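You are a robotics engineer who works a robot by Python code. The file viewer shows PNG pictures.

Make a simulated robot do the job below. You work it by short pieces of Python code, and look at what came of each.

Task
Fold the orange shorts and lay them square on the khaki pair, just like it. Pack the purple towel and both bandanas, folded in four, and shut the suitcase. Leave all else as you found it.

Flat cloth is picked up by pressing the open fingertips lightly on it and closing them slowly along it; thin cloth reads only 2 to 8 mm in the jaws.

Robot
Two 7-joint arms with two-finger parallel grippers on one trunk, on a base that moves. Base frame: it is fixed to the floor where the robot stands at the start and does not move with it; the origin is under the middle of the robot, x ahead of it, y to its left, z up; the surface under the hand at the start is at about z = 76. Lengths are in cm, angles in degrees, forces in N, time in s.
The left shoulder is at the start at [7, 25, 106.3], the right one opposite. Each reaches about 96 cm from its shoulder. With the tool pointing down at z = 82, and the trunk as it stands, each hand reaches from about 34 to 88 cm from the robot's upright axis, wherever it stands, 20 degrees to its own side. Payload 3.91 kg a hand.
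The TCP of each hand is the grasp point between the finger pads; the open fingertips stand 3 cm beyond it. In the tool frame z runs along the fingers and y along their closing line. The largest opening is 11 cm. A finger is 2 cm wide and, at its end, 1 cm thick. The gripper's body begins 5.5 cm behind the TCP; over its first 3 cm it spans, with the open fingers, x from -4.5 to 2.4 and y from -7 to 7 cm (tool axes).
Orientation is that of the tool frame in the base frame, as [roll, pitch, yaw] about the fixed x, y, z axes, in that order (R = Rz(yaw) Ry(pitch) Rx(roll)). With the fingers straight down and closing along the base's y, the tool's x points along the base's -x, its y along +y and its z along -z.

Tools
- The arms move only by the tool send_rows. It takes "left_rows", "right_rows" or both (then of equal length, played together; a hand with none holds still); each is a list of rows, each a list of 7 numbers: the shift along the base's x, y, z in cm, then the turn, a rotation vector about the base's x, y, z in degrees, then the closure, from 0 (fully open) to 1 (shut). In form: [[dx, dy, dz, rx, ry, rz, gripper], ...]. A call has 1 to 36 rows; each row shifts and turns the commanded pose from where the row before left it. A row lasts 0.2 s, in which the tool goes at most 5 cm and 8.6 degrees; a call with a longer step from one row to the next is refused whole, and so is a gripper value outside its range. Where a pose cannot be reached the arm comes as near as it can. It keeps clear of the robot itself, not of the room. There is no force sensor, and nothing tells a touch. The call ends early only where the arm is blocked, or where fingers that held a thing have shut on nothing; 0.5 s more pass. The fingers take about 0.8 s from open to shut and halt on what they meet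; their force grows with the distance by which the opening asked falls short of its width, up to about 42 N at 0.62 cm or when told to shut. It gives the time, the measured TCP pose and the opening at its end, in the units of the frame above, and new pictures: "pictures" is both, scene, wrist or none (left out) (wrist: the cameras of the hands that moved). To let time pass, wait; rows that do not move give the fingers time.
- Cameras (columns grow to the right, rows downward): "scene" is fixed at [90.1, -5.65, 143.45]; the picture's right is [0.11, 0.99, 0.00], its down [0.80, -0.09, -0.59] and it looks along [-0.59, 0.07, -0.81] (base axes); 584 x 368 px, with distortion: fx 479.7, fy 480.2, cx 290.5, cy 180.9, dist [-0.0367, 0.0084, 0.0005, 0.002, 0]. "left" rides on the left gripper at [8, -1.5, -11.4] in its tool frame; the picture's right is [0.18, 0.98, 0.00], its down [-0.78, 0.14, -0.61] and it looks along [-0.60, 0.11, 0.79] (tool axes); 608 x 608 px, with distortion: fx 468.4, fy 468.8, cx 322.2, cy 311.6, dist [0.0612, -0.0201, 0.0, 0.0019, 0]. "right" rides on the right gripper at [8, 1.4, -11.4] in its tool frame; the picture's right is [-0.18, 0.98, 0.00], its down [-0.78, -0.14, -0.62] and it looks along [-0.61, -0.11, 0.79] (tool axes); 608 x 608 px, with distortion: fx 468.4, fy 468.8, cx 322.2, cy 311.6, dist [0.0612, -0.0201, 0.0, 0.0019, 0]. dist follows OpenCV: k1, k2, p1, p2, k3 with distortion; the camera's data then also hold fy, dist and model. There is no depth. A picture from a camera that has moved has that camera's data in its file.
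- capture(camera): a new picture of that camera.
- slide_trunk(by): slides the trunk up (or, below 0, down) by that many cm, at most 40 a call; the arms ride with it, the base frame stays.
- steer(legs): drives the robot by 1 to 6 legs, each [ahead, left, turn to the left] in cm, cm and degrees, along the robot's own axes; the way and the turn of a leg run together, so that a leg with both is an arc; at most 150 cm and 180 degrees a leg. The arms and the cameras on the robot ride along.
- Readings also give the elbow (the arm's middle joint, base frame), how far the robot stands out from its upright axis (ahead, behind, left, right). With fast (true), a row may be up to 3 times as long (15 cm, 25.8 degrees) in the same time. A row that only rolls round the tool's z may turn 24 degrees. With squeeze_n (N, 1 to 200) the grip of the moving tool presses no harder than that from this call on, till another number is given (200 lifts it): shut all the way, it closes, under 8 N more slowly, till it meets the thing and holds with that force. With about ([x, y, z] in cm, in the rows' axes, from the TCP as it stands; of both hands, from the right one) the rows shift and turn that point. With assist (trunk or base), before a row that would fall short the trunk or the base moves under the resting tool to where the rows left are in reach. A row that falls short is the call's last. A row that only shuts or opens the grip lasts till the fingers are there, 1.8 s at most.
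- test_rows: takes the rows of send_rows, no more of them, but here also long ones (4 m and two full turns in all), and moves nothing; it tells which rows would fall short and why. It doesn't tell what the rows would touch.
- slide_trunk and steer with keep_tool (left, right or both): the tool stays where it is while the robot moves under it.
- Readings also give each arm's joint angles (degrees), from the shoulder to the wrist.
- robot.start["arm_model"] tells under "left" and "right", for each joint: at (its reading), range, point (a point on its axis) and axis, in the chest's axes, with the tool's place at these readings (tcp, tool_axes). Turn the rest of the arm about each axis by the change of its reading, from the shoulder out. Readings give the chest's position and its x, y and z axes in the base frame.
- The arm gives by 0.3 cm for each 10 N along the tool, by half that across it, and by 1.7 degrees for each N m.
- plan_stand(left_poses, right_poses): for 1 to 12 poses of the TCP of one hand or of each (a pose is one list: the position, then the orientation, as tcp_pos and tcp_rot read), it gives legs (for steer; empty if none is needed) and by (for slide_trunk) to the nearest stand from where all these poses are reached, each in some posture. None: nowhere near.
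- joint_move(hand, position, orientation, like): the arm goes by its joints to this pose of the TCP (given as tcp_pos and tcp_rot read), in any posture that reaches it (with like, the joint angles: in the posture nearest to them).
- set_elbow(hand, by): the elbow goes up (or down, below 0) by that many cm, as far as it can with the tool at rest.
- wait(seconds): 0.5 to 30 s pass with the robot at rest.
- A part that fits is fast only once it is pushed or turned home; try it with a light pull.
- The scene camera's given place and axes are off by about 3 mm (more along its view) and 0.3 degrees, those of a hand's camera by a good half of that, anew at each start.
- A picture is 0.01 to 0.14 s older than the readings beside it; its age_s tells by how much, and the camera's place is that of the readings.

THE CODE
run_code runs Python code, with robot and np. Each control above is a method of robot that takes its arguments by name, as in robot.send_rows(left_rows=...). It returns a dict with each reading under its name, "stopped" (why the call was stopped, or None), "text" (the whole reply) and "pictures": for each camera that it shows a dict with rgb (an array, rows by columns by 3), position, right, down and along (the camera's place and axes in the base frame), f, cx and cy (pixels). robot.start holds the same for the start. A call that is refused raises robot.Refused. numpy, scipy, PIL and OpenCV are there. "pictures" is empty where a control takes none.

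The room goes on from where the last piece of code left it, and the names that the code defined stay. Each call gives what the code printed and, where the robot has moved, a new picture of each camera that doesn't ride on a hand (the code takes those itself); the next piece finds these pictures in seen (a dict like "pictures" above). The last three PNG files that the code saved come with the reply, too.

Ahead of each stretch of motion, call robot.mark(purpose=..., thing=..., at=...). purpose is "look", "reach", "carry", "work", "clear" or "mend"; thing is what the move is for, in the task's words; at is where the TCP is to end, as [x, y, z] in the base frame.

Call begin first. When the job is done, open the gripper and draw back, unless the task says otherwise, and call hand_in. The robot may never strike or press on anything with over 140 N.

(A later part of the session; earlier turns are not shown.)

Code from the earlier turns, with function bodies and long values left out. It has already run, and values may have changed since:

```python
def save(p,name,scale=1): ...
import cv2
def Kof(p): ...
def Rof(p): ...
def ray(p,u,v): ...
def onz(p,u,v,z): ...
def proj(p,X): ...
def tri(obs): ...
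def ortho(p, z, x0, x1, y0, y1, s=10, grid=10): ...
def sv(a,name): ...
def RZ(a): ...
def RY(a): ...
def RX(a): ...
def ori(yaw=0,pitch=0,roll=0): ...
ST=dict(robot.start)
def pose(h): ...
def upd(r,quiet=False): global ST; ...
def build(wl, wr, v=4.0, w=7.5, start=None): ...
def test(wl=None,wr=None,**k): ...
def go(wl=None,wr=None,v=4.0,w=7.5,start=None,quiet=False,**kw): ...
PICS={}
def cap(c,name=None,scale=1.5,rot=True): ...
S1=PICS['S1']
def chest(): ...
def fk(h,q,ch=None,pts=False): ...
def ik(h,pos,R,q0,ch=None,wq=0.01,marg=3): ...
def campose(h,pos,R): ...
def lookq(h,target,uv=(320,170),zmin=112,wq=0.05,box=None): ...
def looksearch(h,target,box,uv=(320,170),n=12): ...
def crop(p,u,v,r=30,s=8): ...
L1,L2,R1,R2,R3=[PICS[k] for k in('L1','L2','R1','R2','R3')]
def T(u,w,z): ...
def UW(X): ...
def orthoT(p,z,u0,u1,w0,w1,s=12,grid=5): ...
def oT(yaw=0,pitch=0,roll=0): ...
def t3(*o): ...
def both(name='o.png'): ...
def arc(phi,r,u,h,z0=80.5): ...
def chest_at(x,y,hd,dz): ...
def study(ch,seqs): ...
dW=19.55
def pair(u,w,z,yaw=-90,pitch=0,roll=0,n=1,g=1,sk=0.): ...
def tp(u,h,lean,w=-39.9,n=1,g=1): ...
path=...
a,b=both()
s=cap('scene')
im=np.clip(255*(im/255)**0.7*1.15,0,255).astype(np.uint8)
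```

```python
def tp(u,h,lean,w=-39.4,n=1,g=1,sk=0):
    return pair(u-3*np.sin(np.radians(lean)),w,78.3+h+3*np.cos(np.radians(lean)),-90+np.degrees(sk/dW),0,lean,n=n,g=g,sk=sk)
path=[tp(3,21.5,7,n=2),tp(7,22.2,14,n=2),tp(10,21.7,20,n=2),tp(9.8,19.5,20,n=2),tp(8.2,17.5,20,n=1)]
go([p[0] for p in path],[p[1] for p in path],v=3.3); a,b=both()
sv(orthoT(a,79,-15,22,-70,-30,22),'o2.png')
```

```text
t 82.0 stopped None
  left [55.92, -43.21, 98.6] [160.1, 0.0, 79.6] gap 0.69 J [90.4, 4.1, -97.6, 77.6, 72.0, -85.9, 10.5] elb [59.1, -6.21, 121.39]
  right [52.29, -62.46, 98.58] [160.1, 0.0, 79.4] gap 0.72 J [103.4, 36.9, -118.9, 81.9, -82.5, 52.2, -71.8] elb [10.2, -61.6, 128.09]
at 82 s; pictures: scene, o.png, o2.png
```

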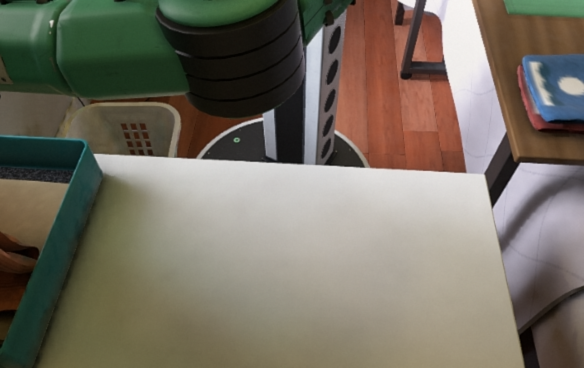

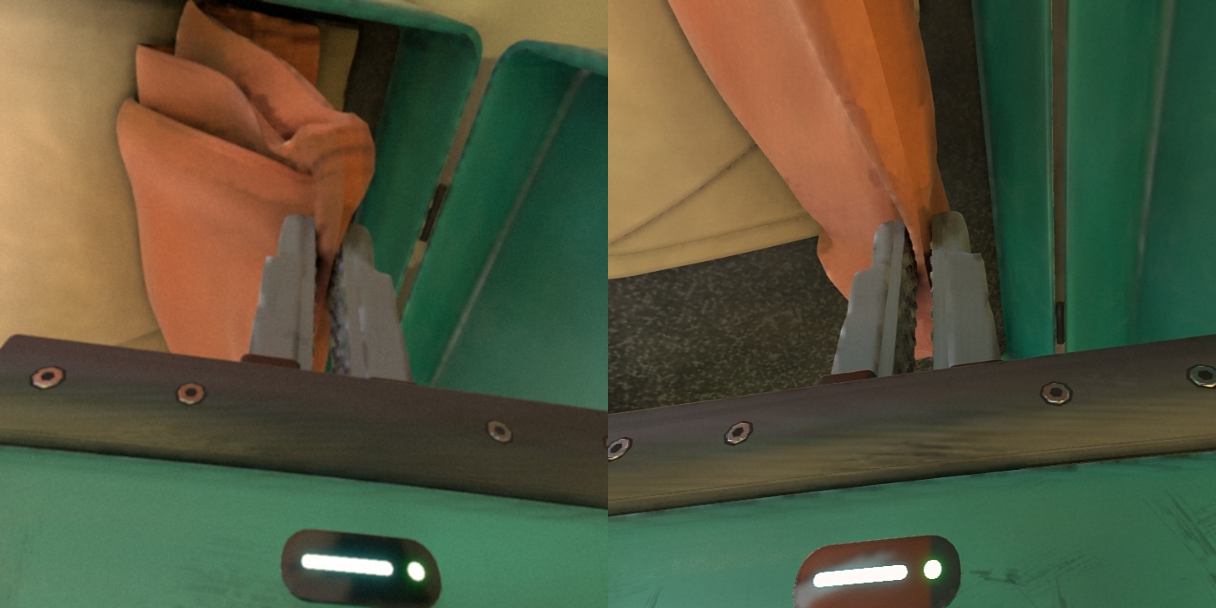

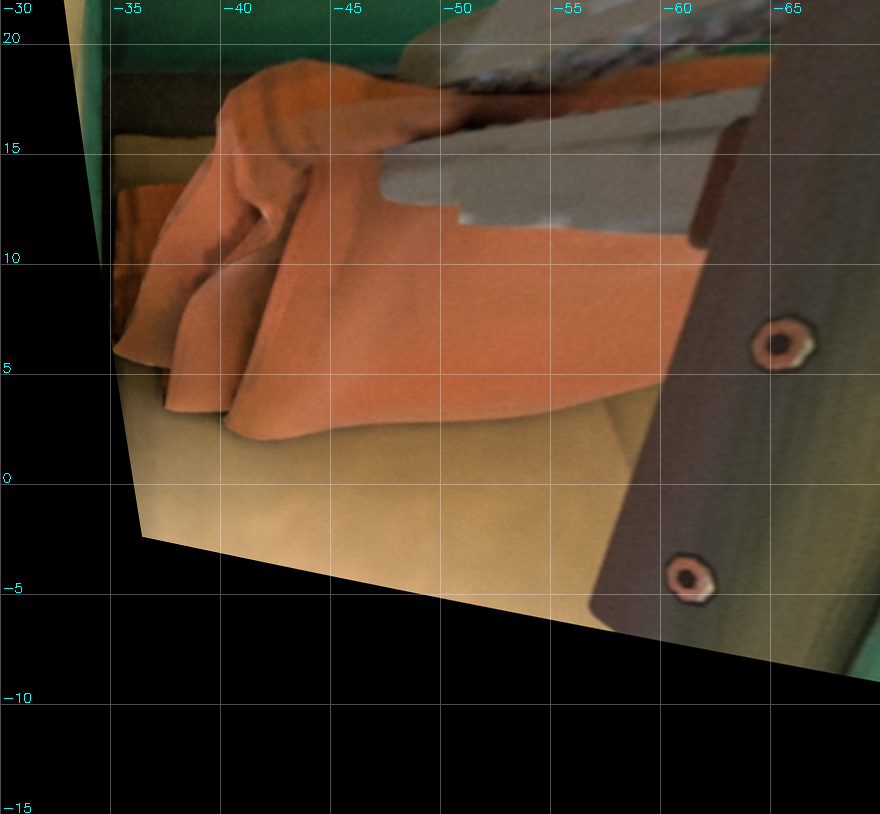

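```python
robot.mark(purpose='mend',thing='orange shorts',at=list(map(float,tp(6,20.9,3)[1][0].round(1))))
path=[tp(8.5,23,14,n=2),tp(10,27.6,10,n=2),tp(15,27.3,8,n=2),tp(15,24.0,5,n=2),tp(10.7,22.8,3,n=2),tp(6.0,20.9,3,n=2)]
go([p[0] for p in path],[p[1] for p in path],v=3.3); a,b=both()
sv(orthoT(a,79,-15,22,-70,-30,22),'o2.png')
```

```text
t 85.2 stopped None
  left [54.47, -43.09, 102.22] [176.7, 0.0, 79.5] gap 0.69 J [89.7, 4.6, -89.5, 72.0, 86.1, -90.4, 2.3] elb [59.29, -5.92, 121.3]
  right [51.01, -62.26, 102.21] [176.7, 0.1, 79.7] gap 0.72 J [105.5, 31.4, -117.7, 72.8, -72.1, 72.5, -79.1] elb [13.49, -59.91, 129.91]
at 85 s; pictures: scene, o.png, o2.png
```

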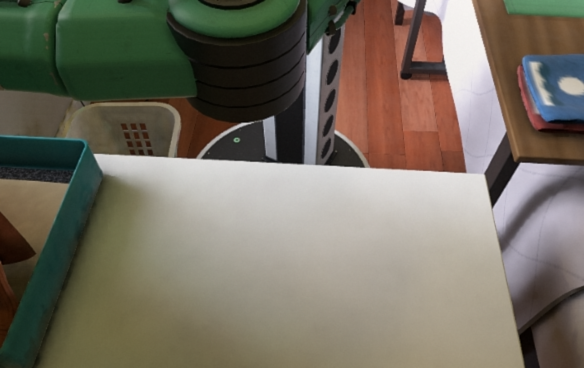

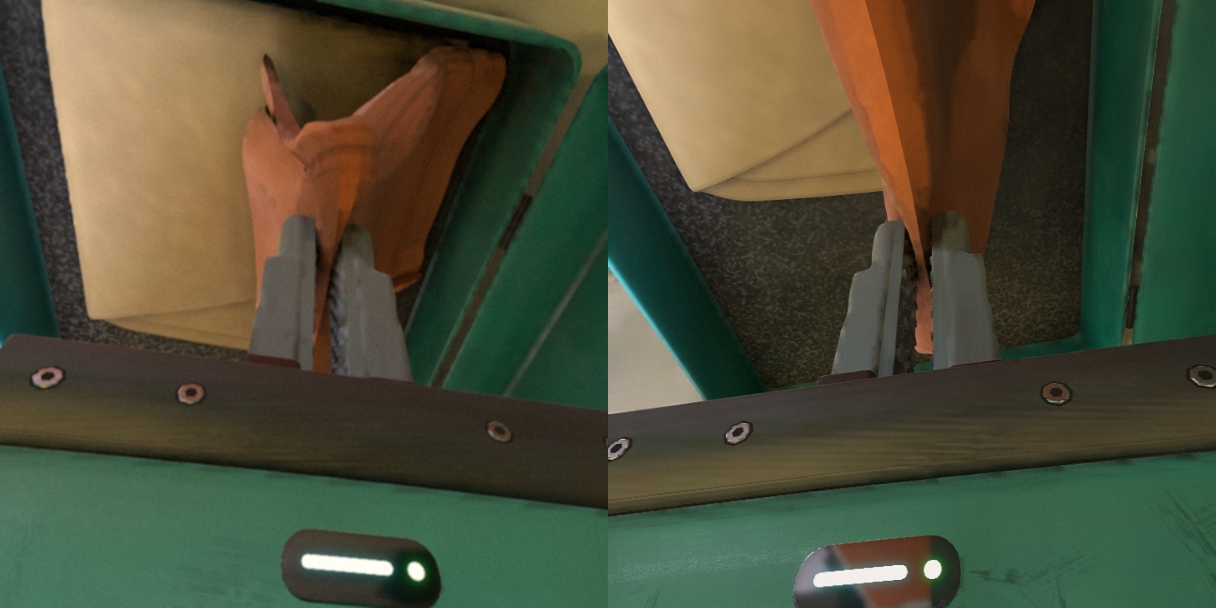

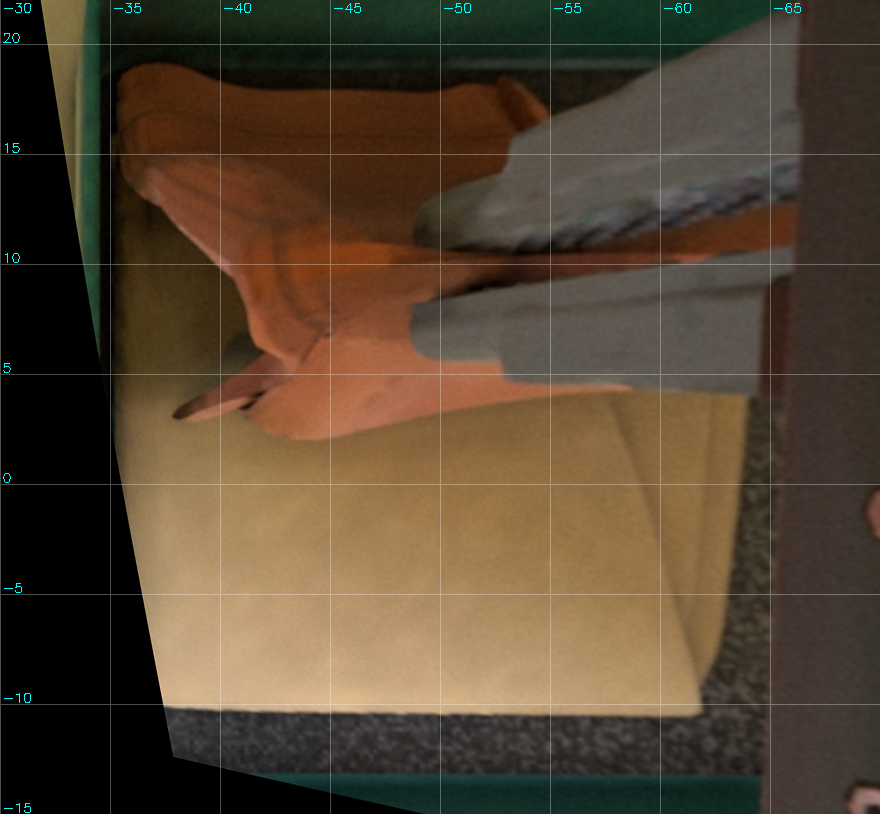

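```python
robot.mark(purpose='carry',thing='orange shorts',at=list(map(float,tp(-9.5,3,3)[1][0].round(1))))
path=[tp(11.8,21.3,15,n=3),tp(11.8,19.0,17,n=2),tp(9.5,17.3,17,n=1),tp(5,15.8,14,n=2),tp(0.5,13.5,10,n=2,sk=-.2),tp(-3.8,10.3,7,n=2,sk=-.4),tp(-7.0,6.8,4,n=2,sk=-.6),tp(-9.0,3.5,2,n=2,sk=-.7)]
go([p[0] for p in path],[p[1] for p in path],v=3.3); a,b=both()
sv(np.hstack([orthoT(a,79.5,-18,22,-60,-30,18),orthoT(b,79.0,-18,22,-75,-45,18)]),'o2.png')
s=cap('scene'); im=s['rgb'][110:368,0:110].astype(float); im=np.clip(255*(im/255)**0.7*1.15,0,255).astype(np.uint8)
sv(cv2.resize(im,None,fx=4,fy=4,interpolation=cv2.INTER_CUBIC),'o3.png')
```

```text
t 89.2 stopped None
  left [40.23, -40.28, 84.77] [178.3, -0.1, 77.2] gap 0.69 J [75.7, 0.1, -99.2, 83.2, 74.8, -80.0, 18.5] elb [56.39, -7.69, 111.3]
  right [35.99, -59.44, 84.82] [178.2, -0.1, 77.4] gap 0.72 J [95.9, 47.2, -125.2, 96.6, -90.4, 57.2, -64.3] elb [3.7, -63.91, 123.22]
at 89 s; pictures: scene, o.png, o2.png, o3.png
```

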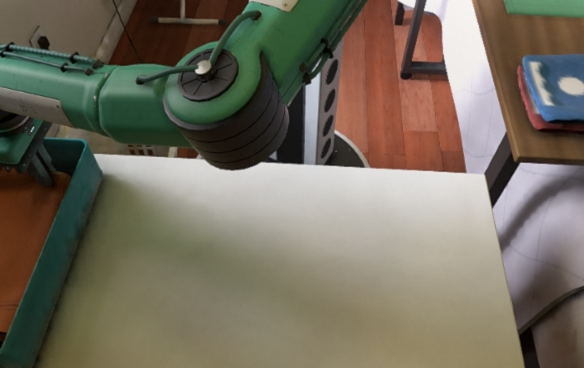

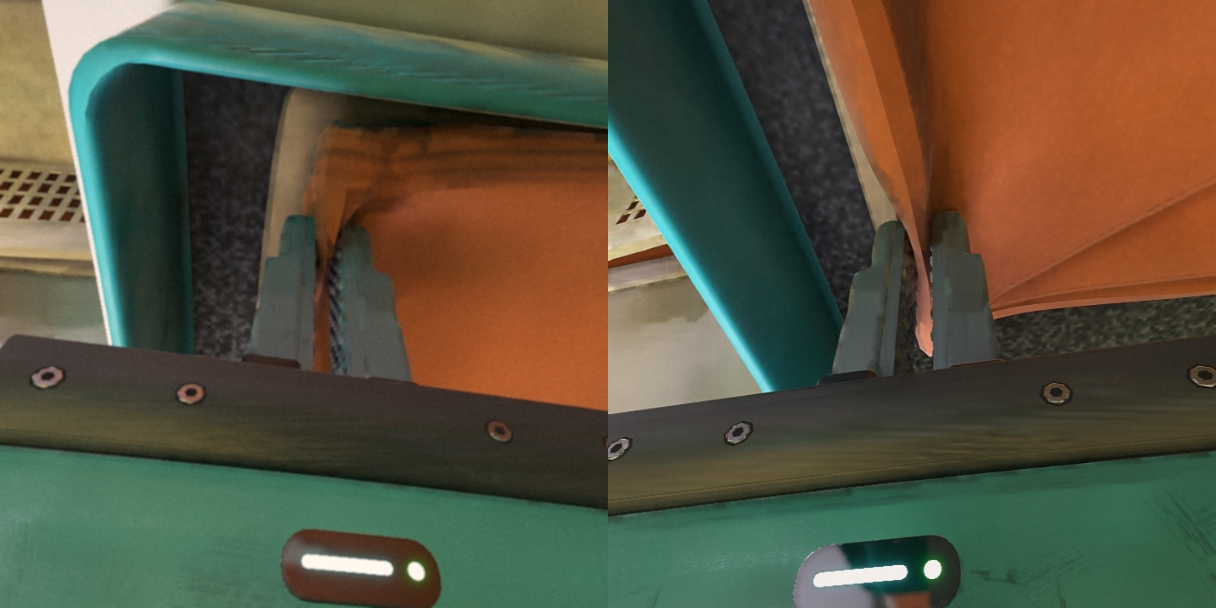

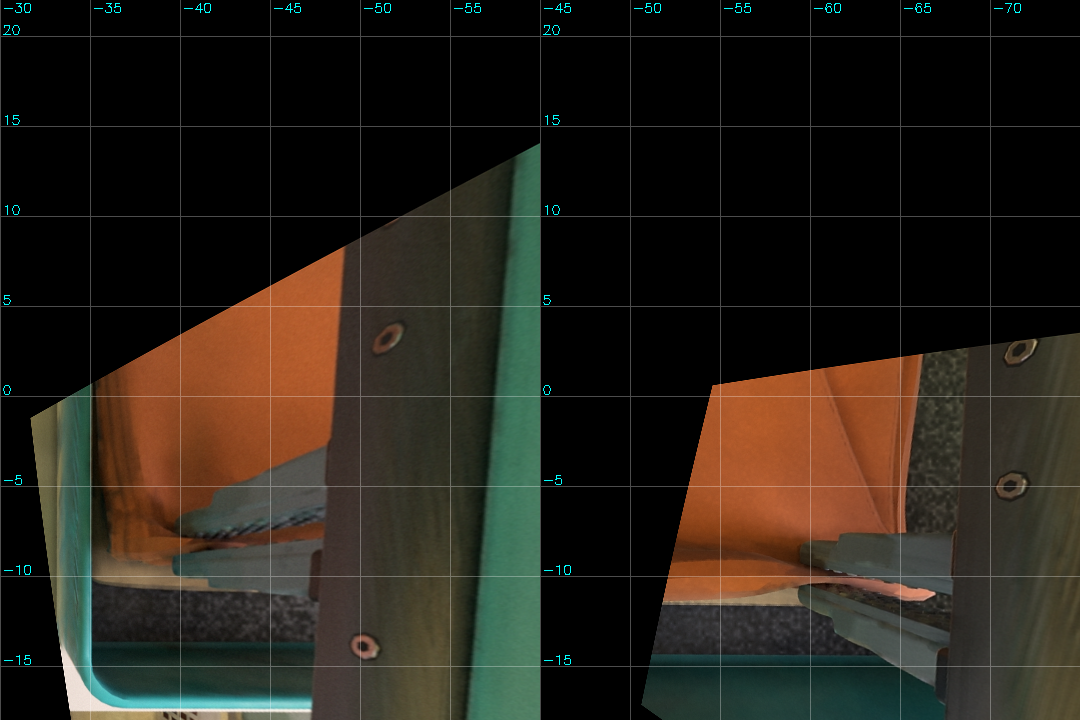

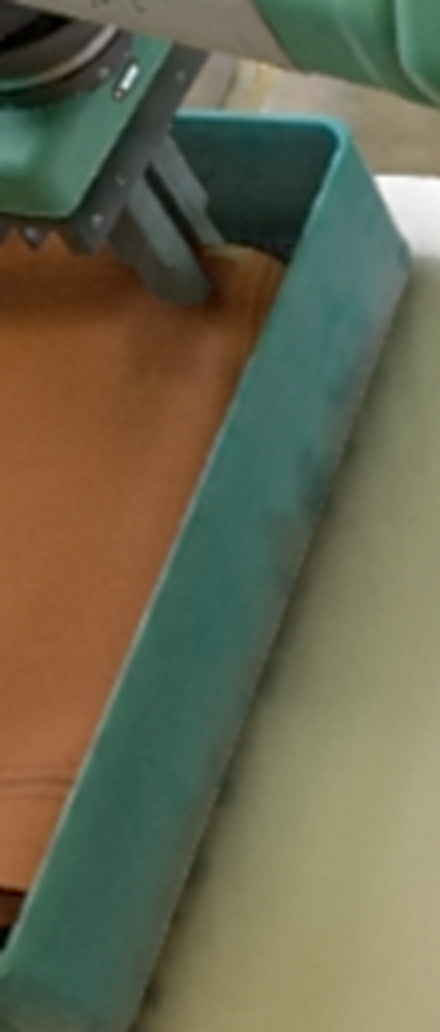

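```python
print('waist edge (scene)',UW(onz(s,2,332.3,79.8)),'khaki (S1)',UW(onz(S1,2,340,79)))
robot.mark(purpose='clear',thing='orange shorts',at=list(map(float,T(-6,-59,100).round(1))))
path=[tp(-9.1,2.8,2,n=1,sk=-.7),tp(-9.2,2.8,2,n=3,sk=-.7,g=0.70),tp(-9.6,8,2,n=2,sk=-.7,g=0.62),tp(-3,22,2,w=-37,n=4,sk=0,g=0.3)]
go([p[0] for p in path],[p[1] for p in path],v=4); a,b=both(); PICS['L8']=a; PICS['R8']=b
sv(np.hstack([orthoT(a,79.5,-18,22,-72,-30,16),orthoT(b,79.0,-18,22,-80,-45,16)]),'o2.png')
```

```text
waist edge (scene) [ 15.46 -36.86  79.8 ] khaki (S1) [ 16.25 -36.92  79.  ]
t 97.7 stopped None
  left [46.3, -38.93, 103.26] [178.1, 0.1, 79.4] gap 7.71 J [90.0, 7.1, -88.2, 88.5, 87.9, -92.1, 16.2] elb [60.29, -4.41, 121.42]
  right [42.69, -58.15, 103.22] [178.1, -0.1, 79.3] gap 7.74 J [109.7, 42.5, -116.7, 93.5, -76.9, 74.5, -68.6] elb [5.91, -62.3, 130.79]
at 98 s; pictures: scene, o.png, o2.png
```

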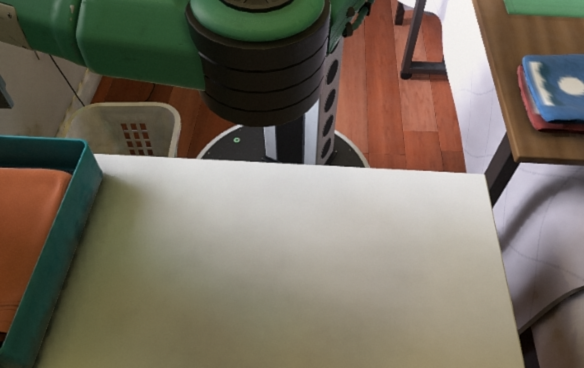

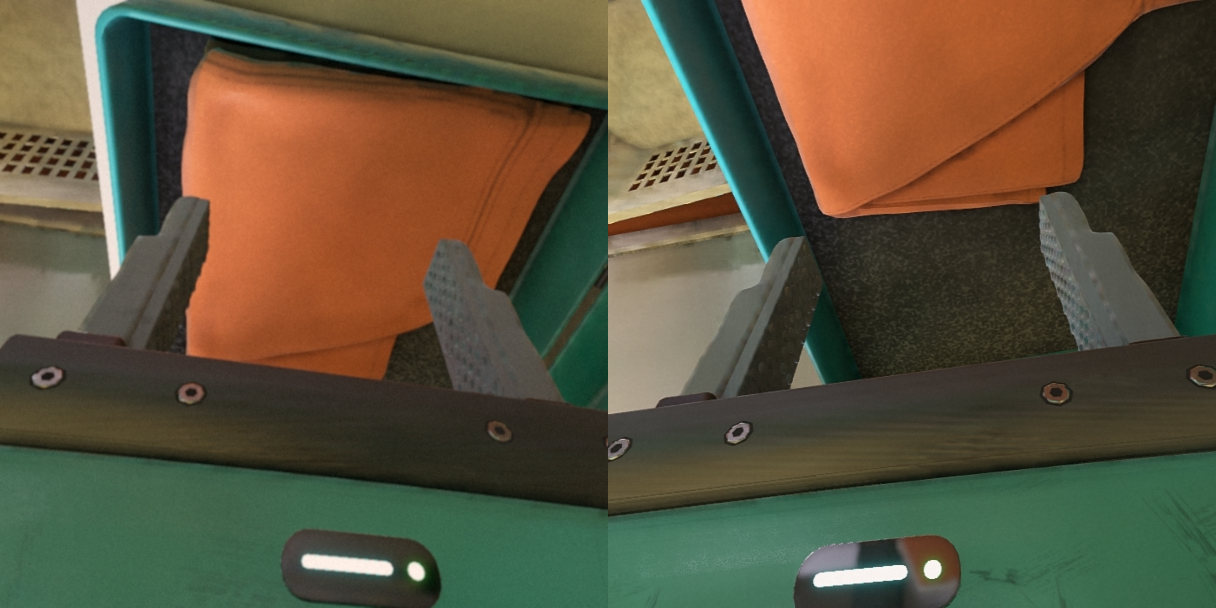

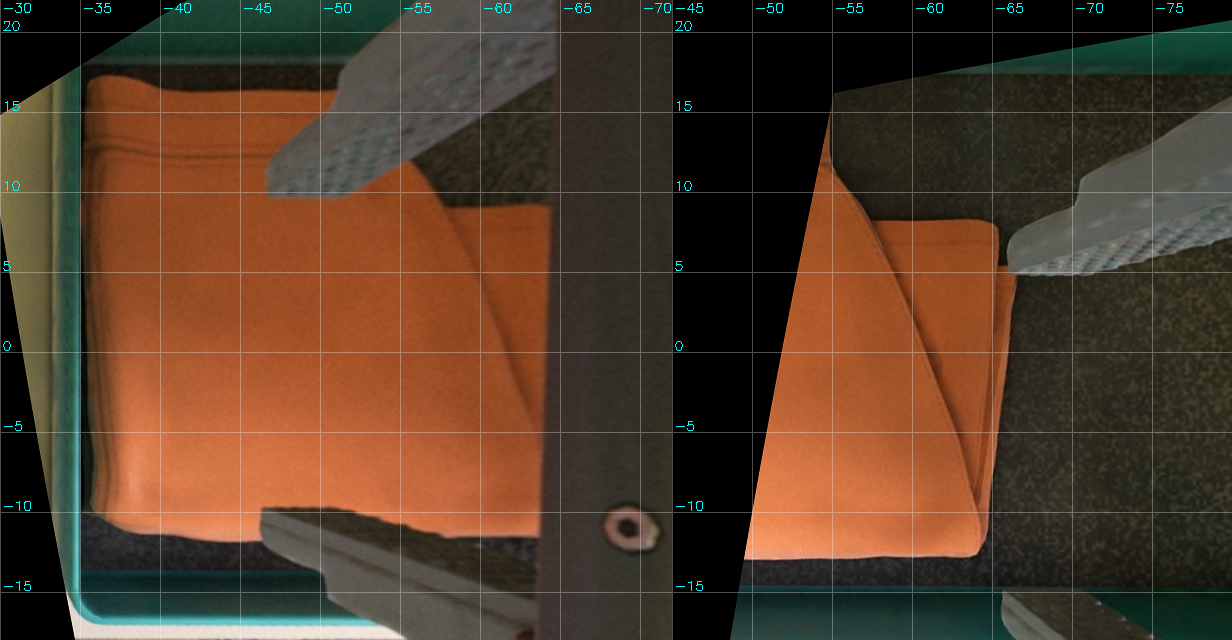

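```python
def base(): x,y,h=ST['robot x, y, heading']; return np.array([x,y,0.]),h
def RB(a,l,z): b,h=base(); return b+RZ(h).apply([a,l,0])+np.array([0,0,z])
def oB(yaw=0,pitch=0,roll=0): return ori(base()[1]+yaw,pitch,roll)
wl1=[(RB(48,12,116),oB(-20,-8),0.1)]; wr1=[(RB(40,-16,116),oB(-85,0),0.1)]
wl2=[(RB(44,20,124),oB(28,-33),0)]; wr2=[(RB(44,-20,124),oB(-28,-33),0)]
r=test(wl1+wl2,wr1+wr2)
if 'short' not in r['text']:
    robot.mark(purpose='look',thing='purple towel and bandanas',at=list(map(float,wr2[0][0].round(1))))
    go(wl1,wr1,v=4.5,w=8.3); a,b=both('o.png')
    go(wl2,wr2,v=4.5,w=8.3); a,b=both('o2.png'); print(ST['stands out'])
```

```text
17 rows: every row is in reach
t 100.3 stopped None
  left [51.81, -18.22, 116.02] [-179.8, 8.0, 124.6] gap 9.96 J [99.0, 38.7, -77.8, 119.7, 97.9, -97.9, 62.1] elb [65.72, 16.9, 126.91]
  right [29.14, -36.21, 116.18] [180.0, 0.1, 59.6] gap 9.87 J [130.9, 43.9, -109.9, 129.6, -61.6, 80.3, -17.0] elb [0.58, -59.4, 140.7]
t 103.1 stopped None
  left [53.45, -9.4, 124.03] [179.8, 32.8, 172.5] gap 10.86 J [127.9, 45.1, -94.3, 132.3, 94.5, -102.2, 110.9] elb [60.82, 24.59, 139.5]
  right [30.04, -41.98, 123.98] [179.6, 32.9, 116.4] gap 11.01 J [138.7, 44.2, -106.0, 132.8, -83.0, 93.5, -69.9] elb [-1.9, -57.72, 143.59]
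[49.0, 29.0, 59.0, 59.0]
at 103 s; pictures: scene, o.png, o2.png
```

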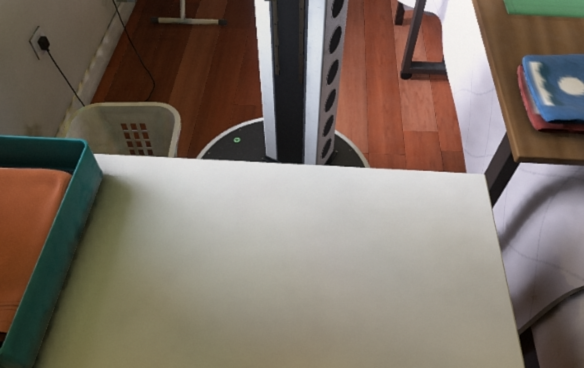

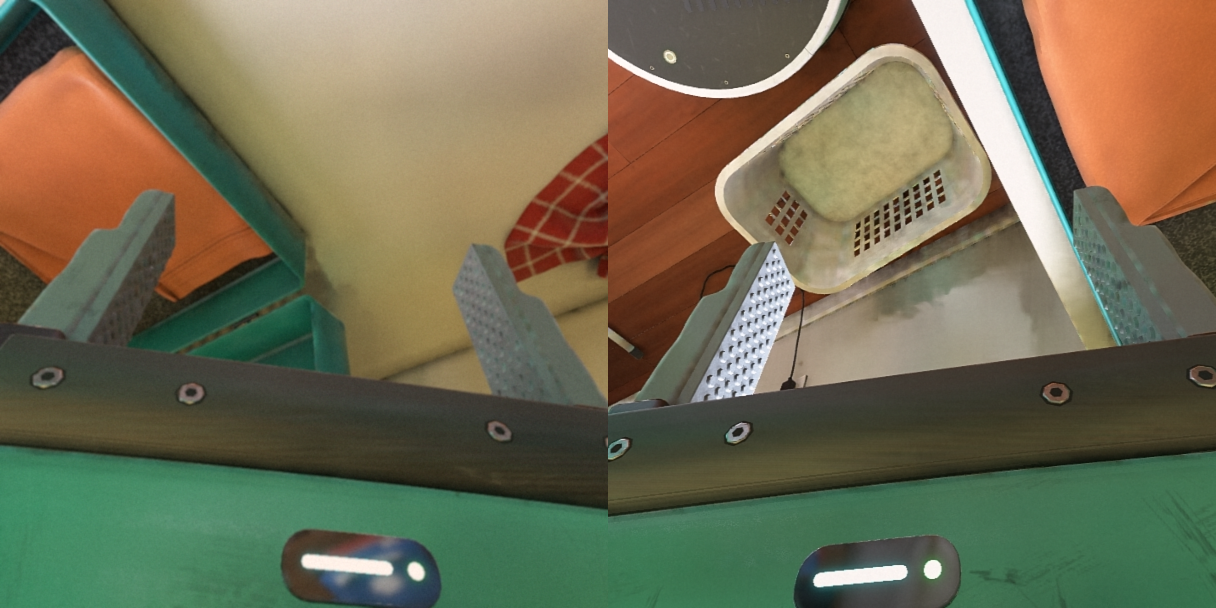

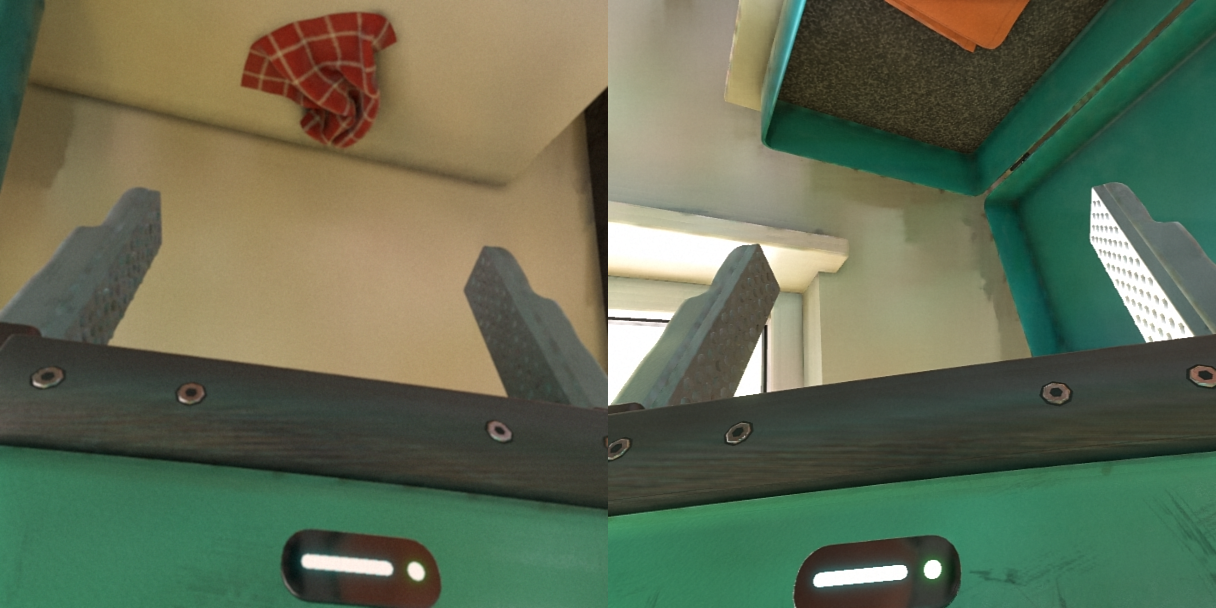

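```python
PICS['L9']=a
sv(np.hstack([orthoT(L2,77,20,55,-20,15,14),orthoT(a,77,20,55,-20,15,14)]),'o3.png')
robot.mark(purpose='look',thing='purple towel and bandanas',at=[-10,48,124])
r=upd(robot.steer(legs=[[0,0,160]])); print(r['robot x, y, heading'])
def up2(name='o.png'):
    a=cap('left');b=cap('right'); sv(cv2.resize(np.hstack([a['rgb'][:430][::-1,::-1],b['rgb'][:430][::-1,::-1]]),None,fx=1.3,fy=1.3,interpolation=cv2.INTER_CUBIC),name); return a,b
a,b=up2(); PICS['L10']=a; PICS['R10']=b
```

```text
t 110.0 stopped None
  left [-35.92, 24.8, 124.02] [179.8, 32.8, -27.1] gap 10.86 J [127.9, 45.1, -94.2, 132.3, 94.5, -102.2, 110.9] elb [-54.22, -4.68, 139.53]
  right [-2.92, 47.67, 123.99] [179.6, 32.9, -83.2] gap 11.01 J [138.7, 44.2, -106.0, 132.8, -83.0, 93.5, -69.9] elb [32.5, 51.81, 143.6]
[6.07, 0.12, 125.0]
at 110 s; pictures: scene, o3.png, o.png
```

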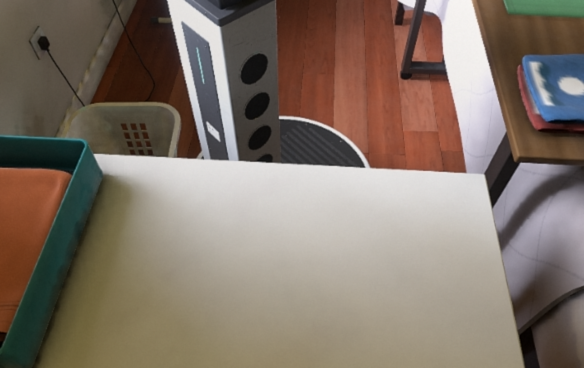

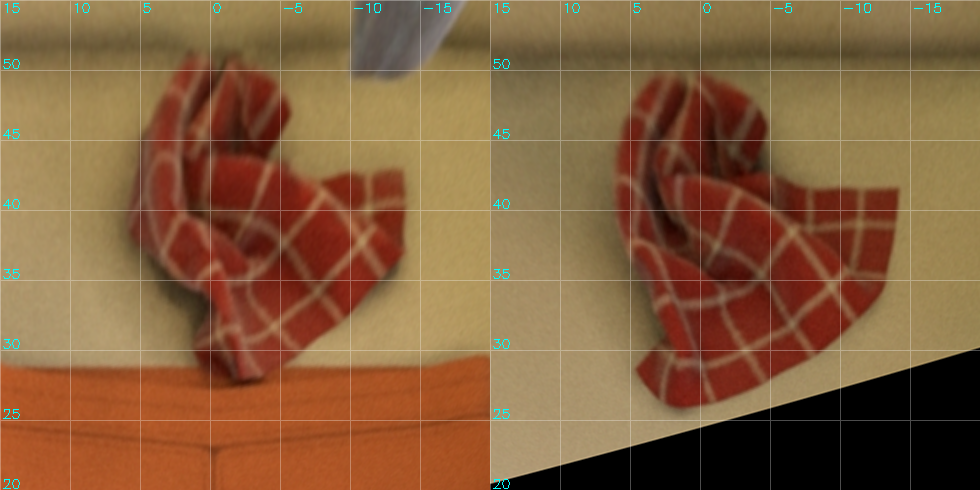

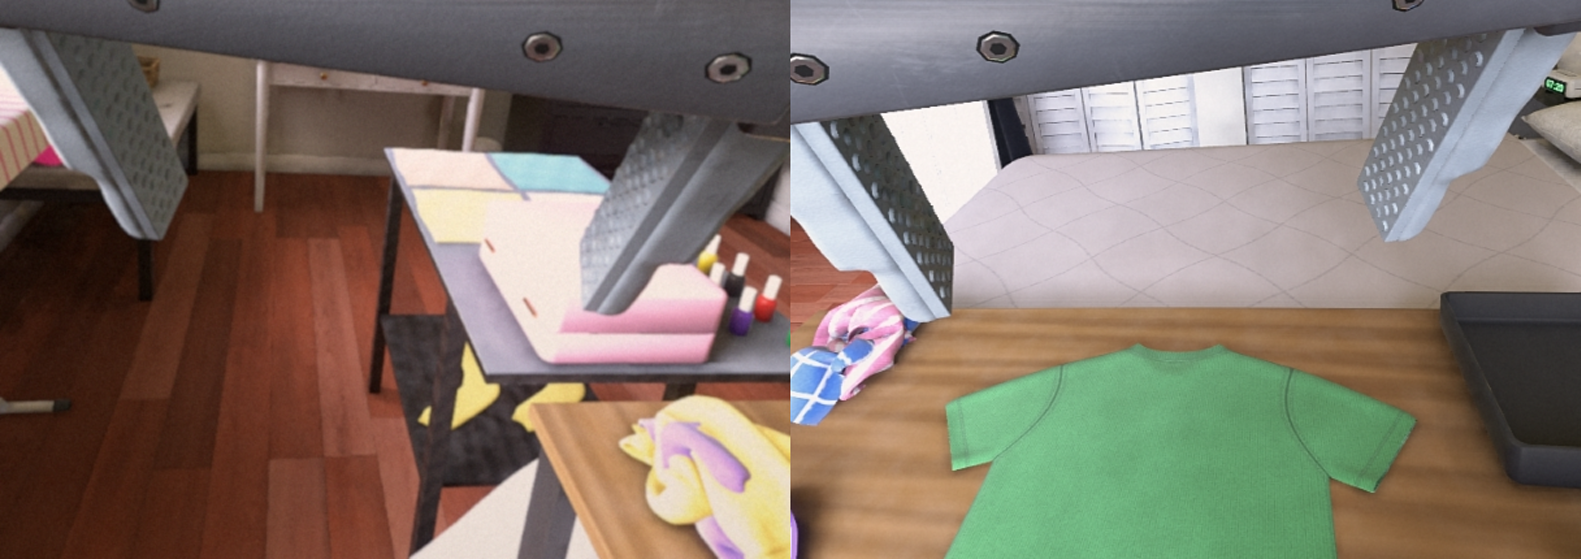

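```python
print('heap',onz(a,608-720/1.3,430-470/1.3,84),onz(b,608-(850-790)/1.3,430-350/1.3,83))
wl=[(RB(42,26,124),oB(68,-36),0)]; wr=[(RB(50,-10,120),oB(12,-10),0)]
r=test(wl,wr)
if 'short' not in r['text']:
    robot.mark(purpose='look',thing='purple towel and bandanas',at=list(map(float,wr[0][0].round(1))))
    go(wl,wr,v=4.5,w=8.3); a,b=up2(); PICS['L11']=a; PICS['R11']=b
    sv(cv2.resize(b['rgb'][:400][::-1,::-1],None,fx=2.3,fy=2.3,interpolation=cv2.INTER_CUBIC),'o2.png')
```

```text
heap [-55.77  70.76  84.  ] [-45.88 102.92  83.  ]
7 rows: every row is in reach
t 112.3 stopped None
  left [-39.41, 19.65, 123.96] [179.7, 36.1, 12.8] gap 10.86 J [145.1, 40.9, -117.2, 129.4, 106.9, -105.6, 141.2] elb [-49.78, -7.39, 146.59]
  right [-14.56, 46.98, 120.01] [179.7, 10.1, -43.2] gap 11.01 J [122.4, 35.2, -100.0, 113.9, -71.6, 83.4, -115.3] elb [23.39, 55.88, 139.19]
at 112 s; pictures: scene, o.png, o2.png
```

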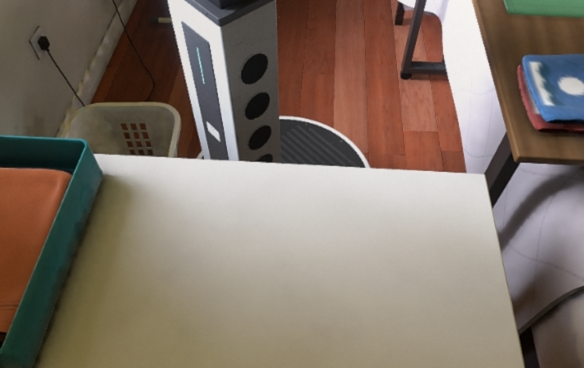

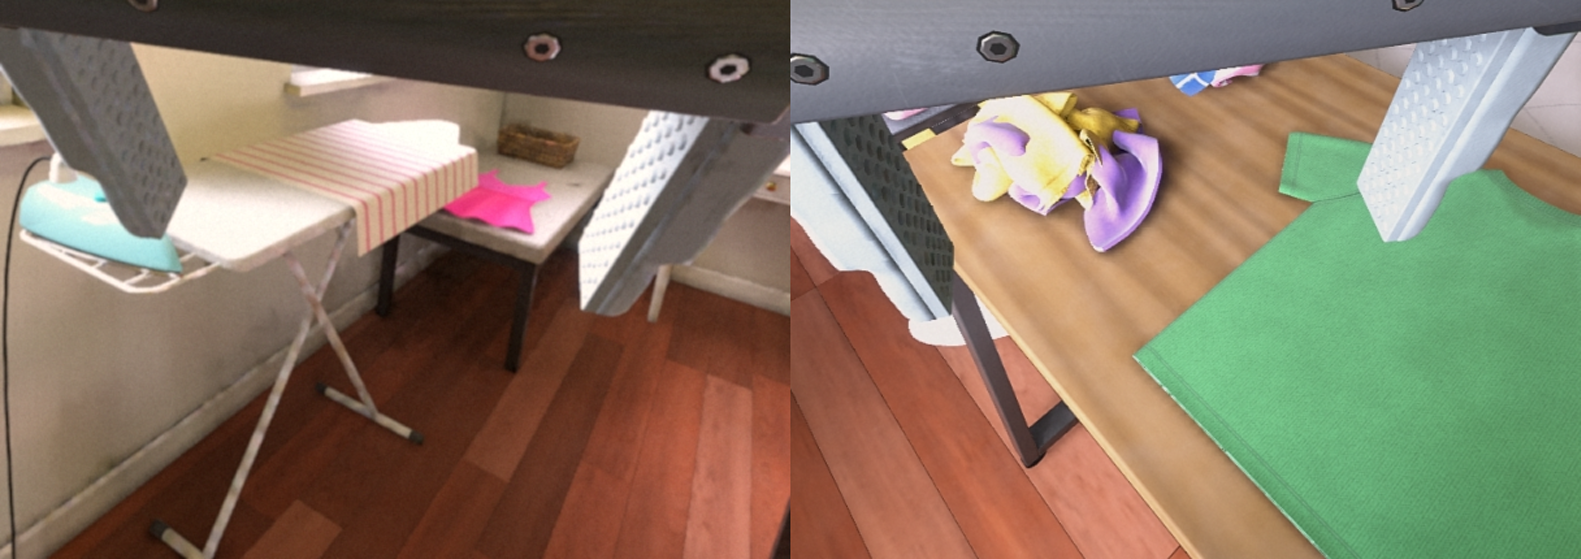

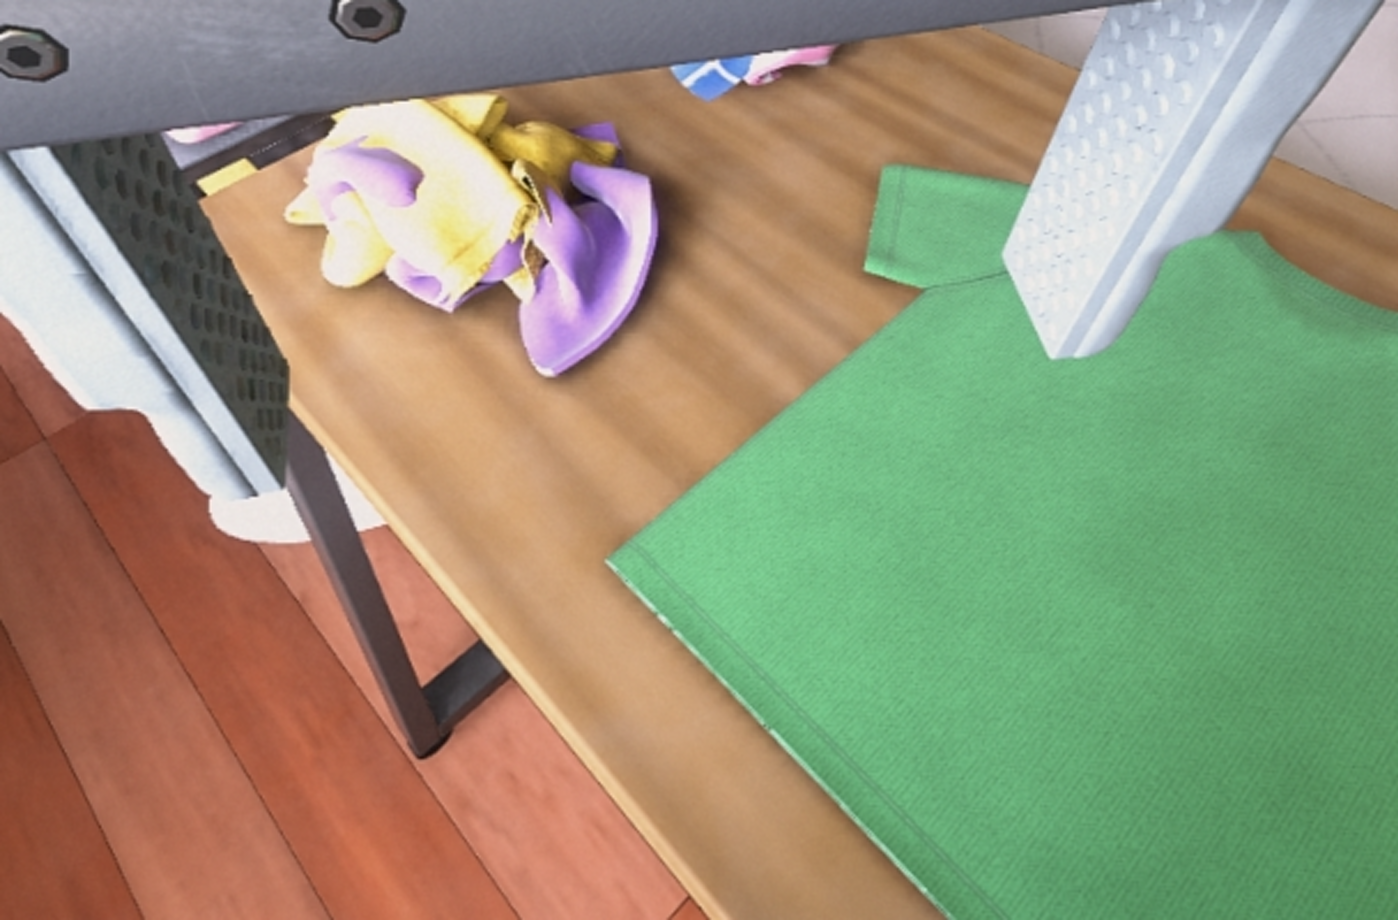

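```python
def zoom(p,u0,u1,v0,v1,s=5,gam=1.0):
    im=p['rgb'][v0:v1,u0:u1][::-1,::-1].astype(float); im=(255*(im/255)**gam).astype(np.uint8)
    return cv2.resize(im,None,fx=s,fy=s,interpolation=cv2.INTER_CUBIC)
sv(zoom(PICS['R11'],300,500,220,370,7,1.8),'o.png')
sv(np.hstack([zoom(PICS['R10'],470,608,80,230,5,1.8),zoom(PICS['L10'],0,150,0,150,5,1.8)]),'o2.png')
sv(zoom(PICS['L10'],0,340,60,350,4,1.4),'o3.png')
```

```text
at 112 s; pictures: o.png, o2.png, o3.png
```

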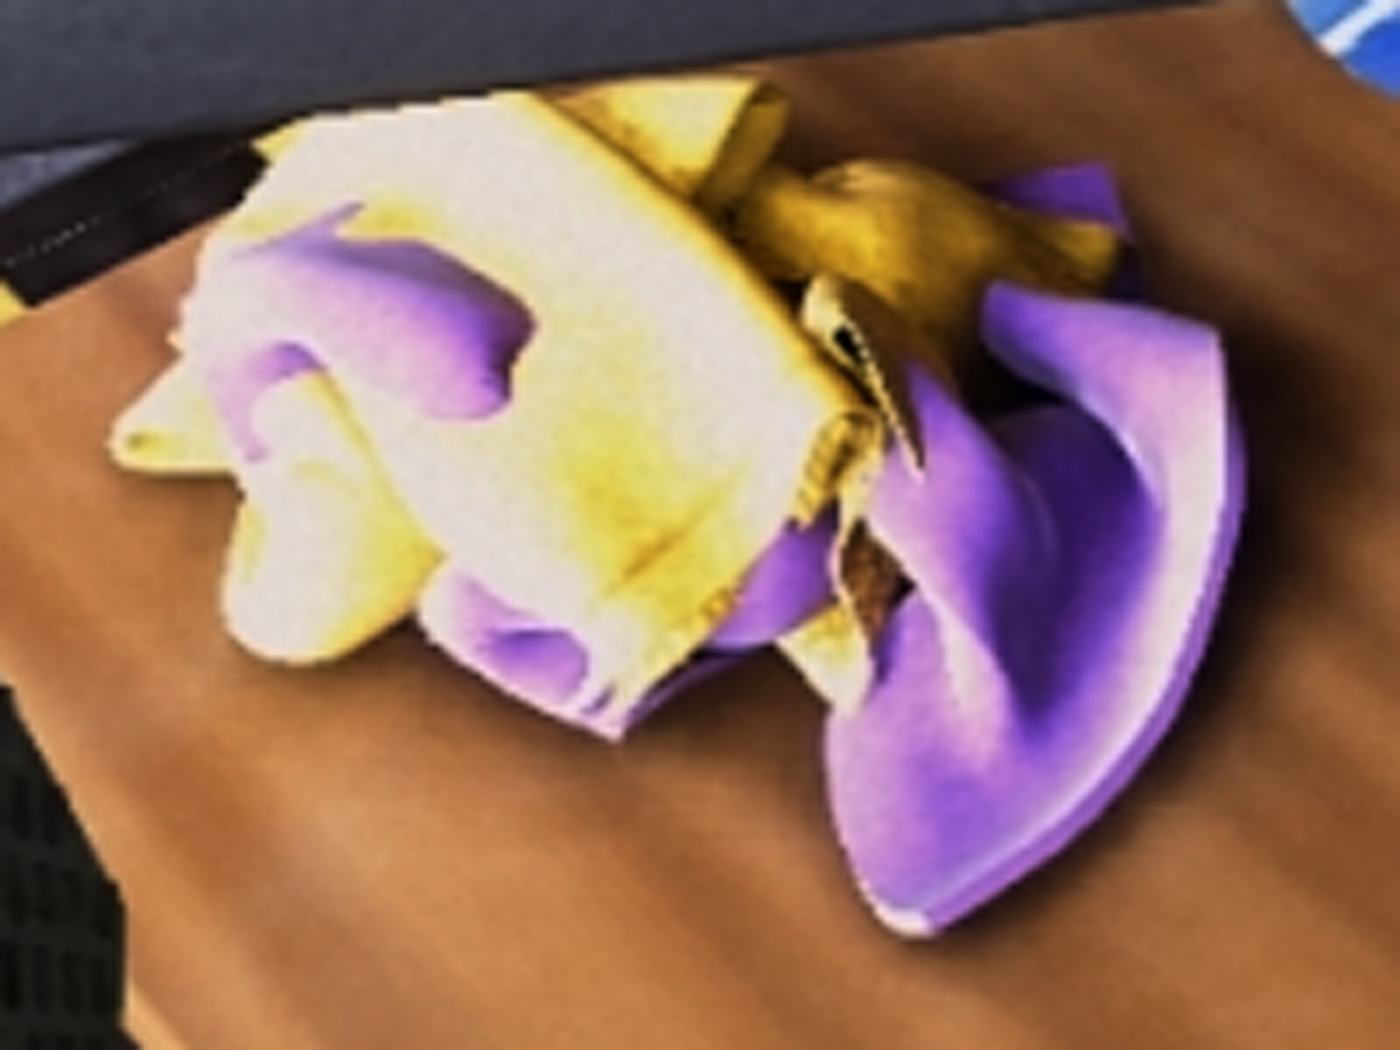

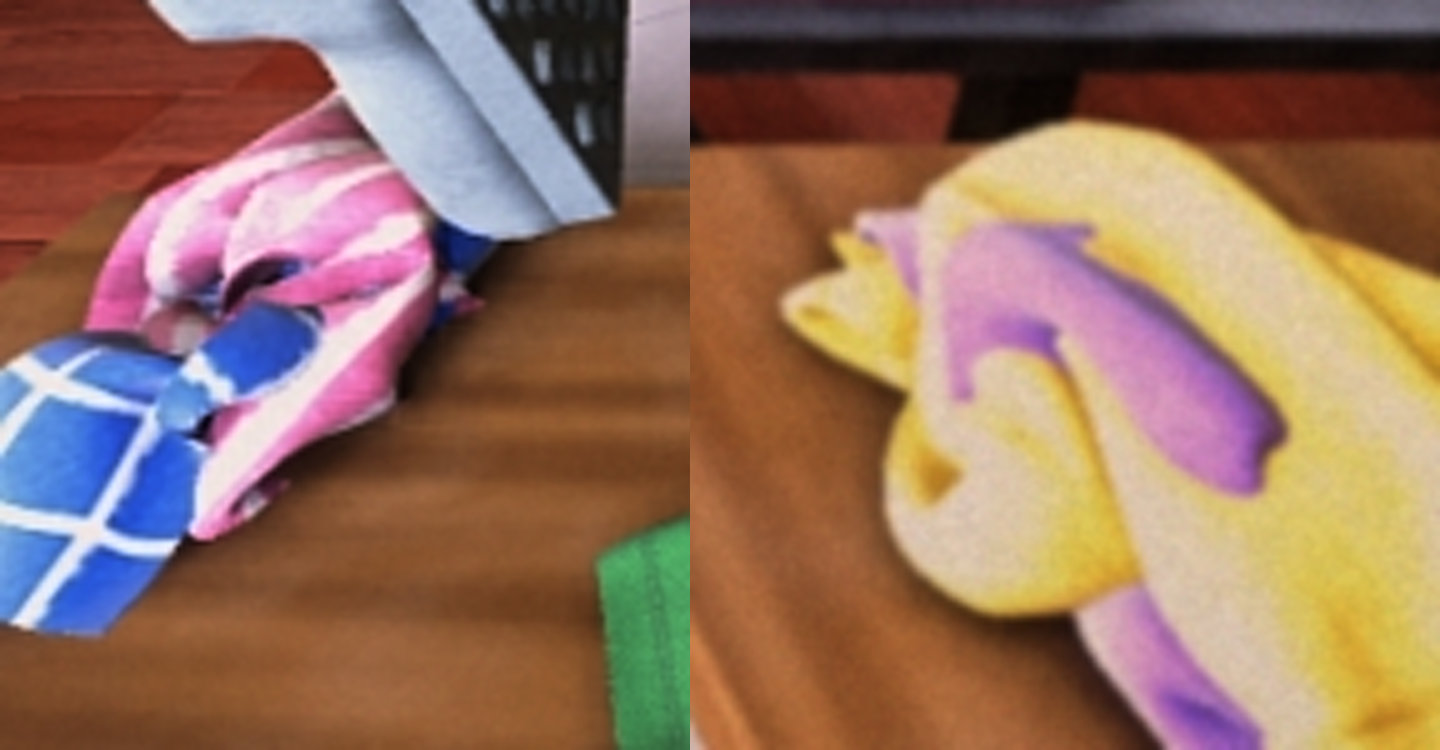

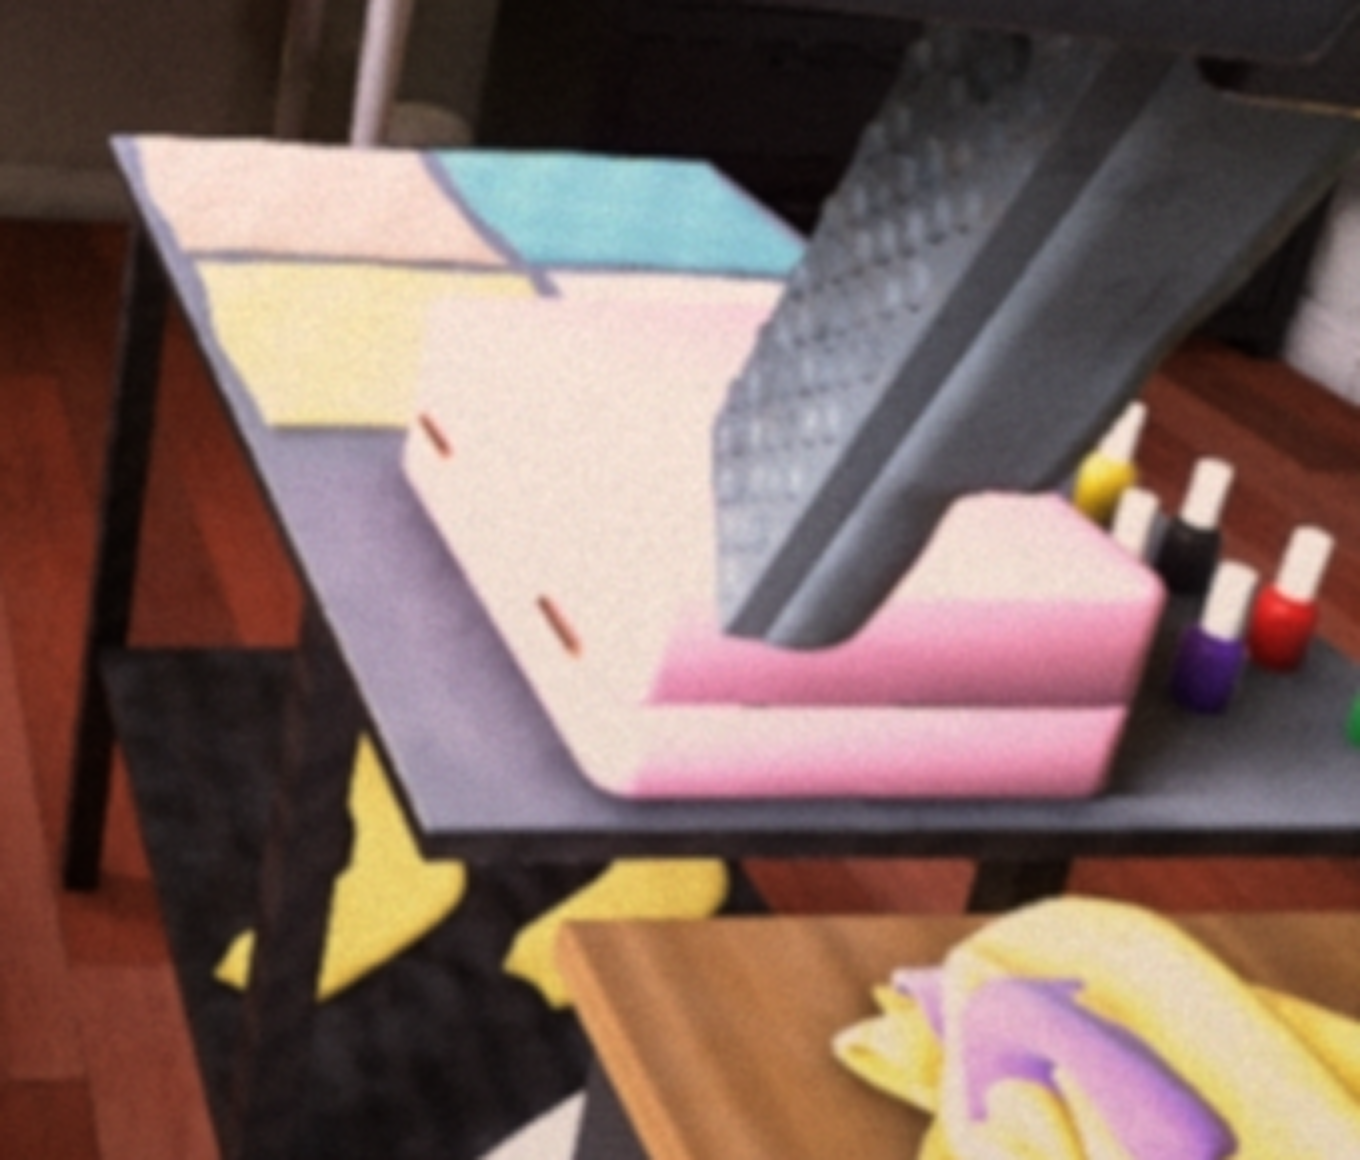

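```python
def mask_hand(p):
    q=dict(p); im=p['rgb'].copy(); return q
ims=[]
for k in('L10','L11'):
    ims.append(orthoT(PICS[k],0,-420,-60,-130,170,2.2,50))
sv(np.hstack(ims),'o.png')
sv(np.hstack([orthoT(PICS['L10'],76,-290,-90,10,130,5,20),orthoT(PICS['R11'],79,-190,10,10,130,5,20)]),'o2.png')
print('base',UW(base()[0]))
```

```text
base [-49.7   -5.83   0.  ]
at 112 s; pictures: o.png, o2.png
```

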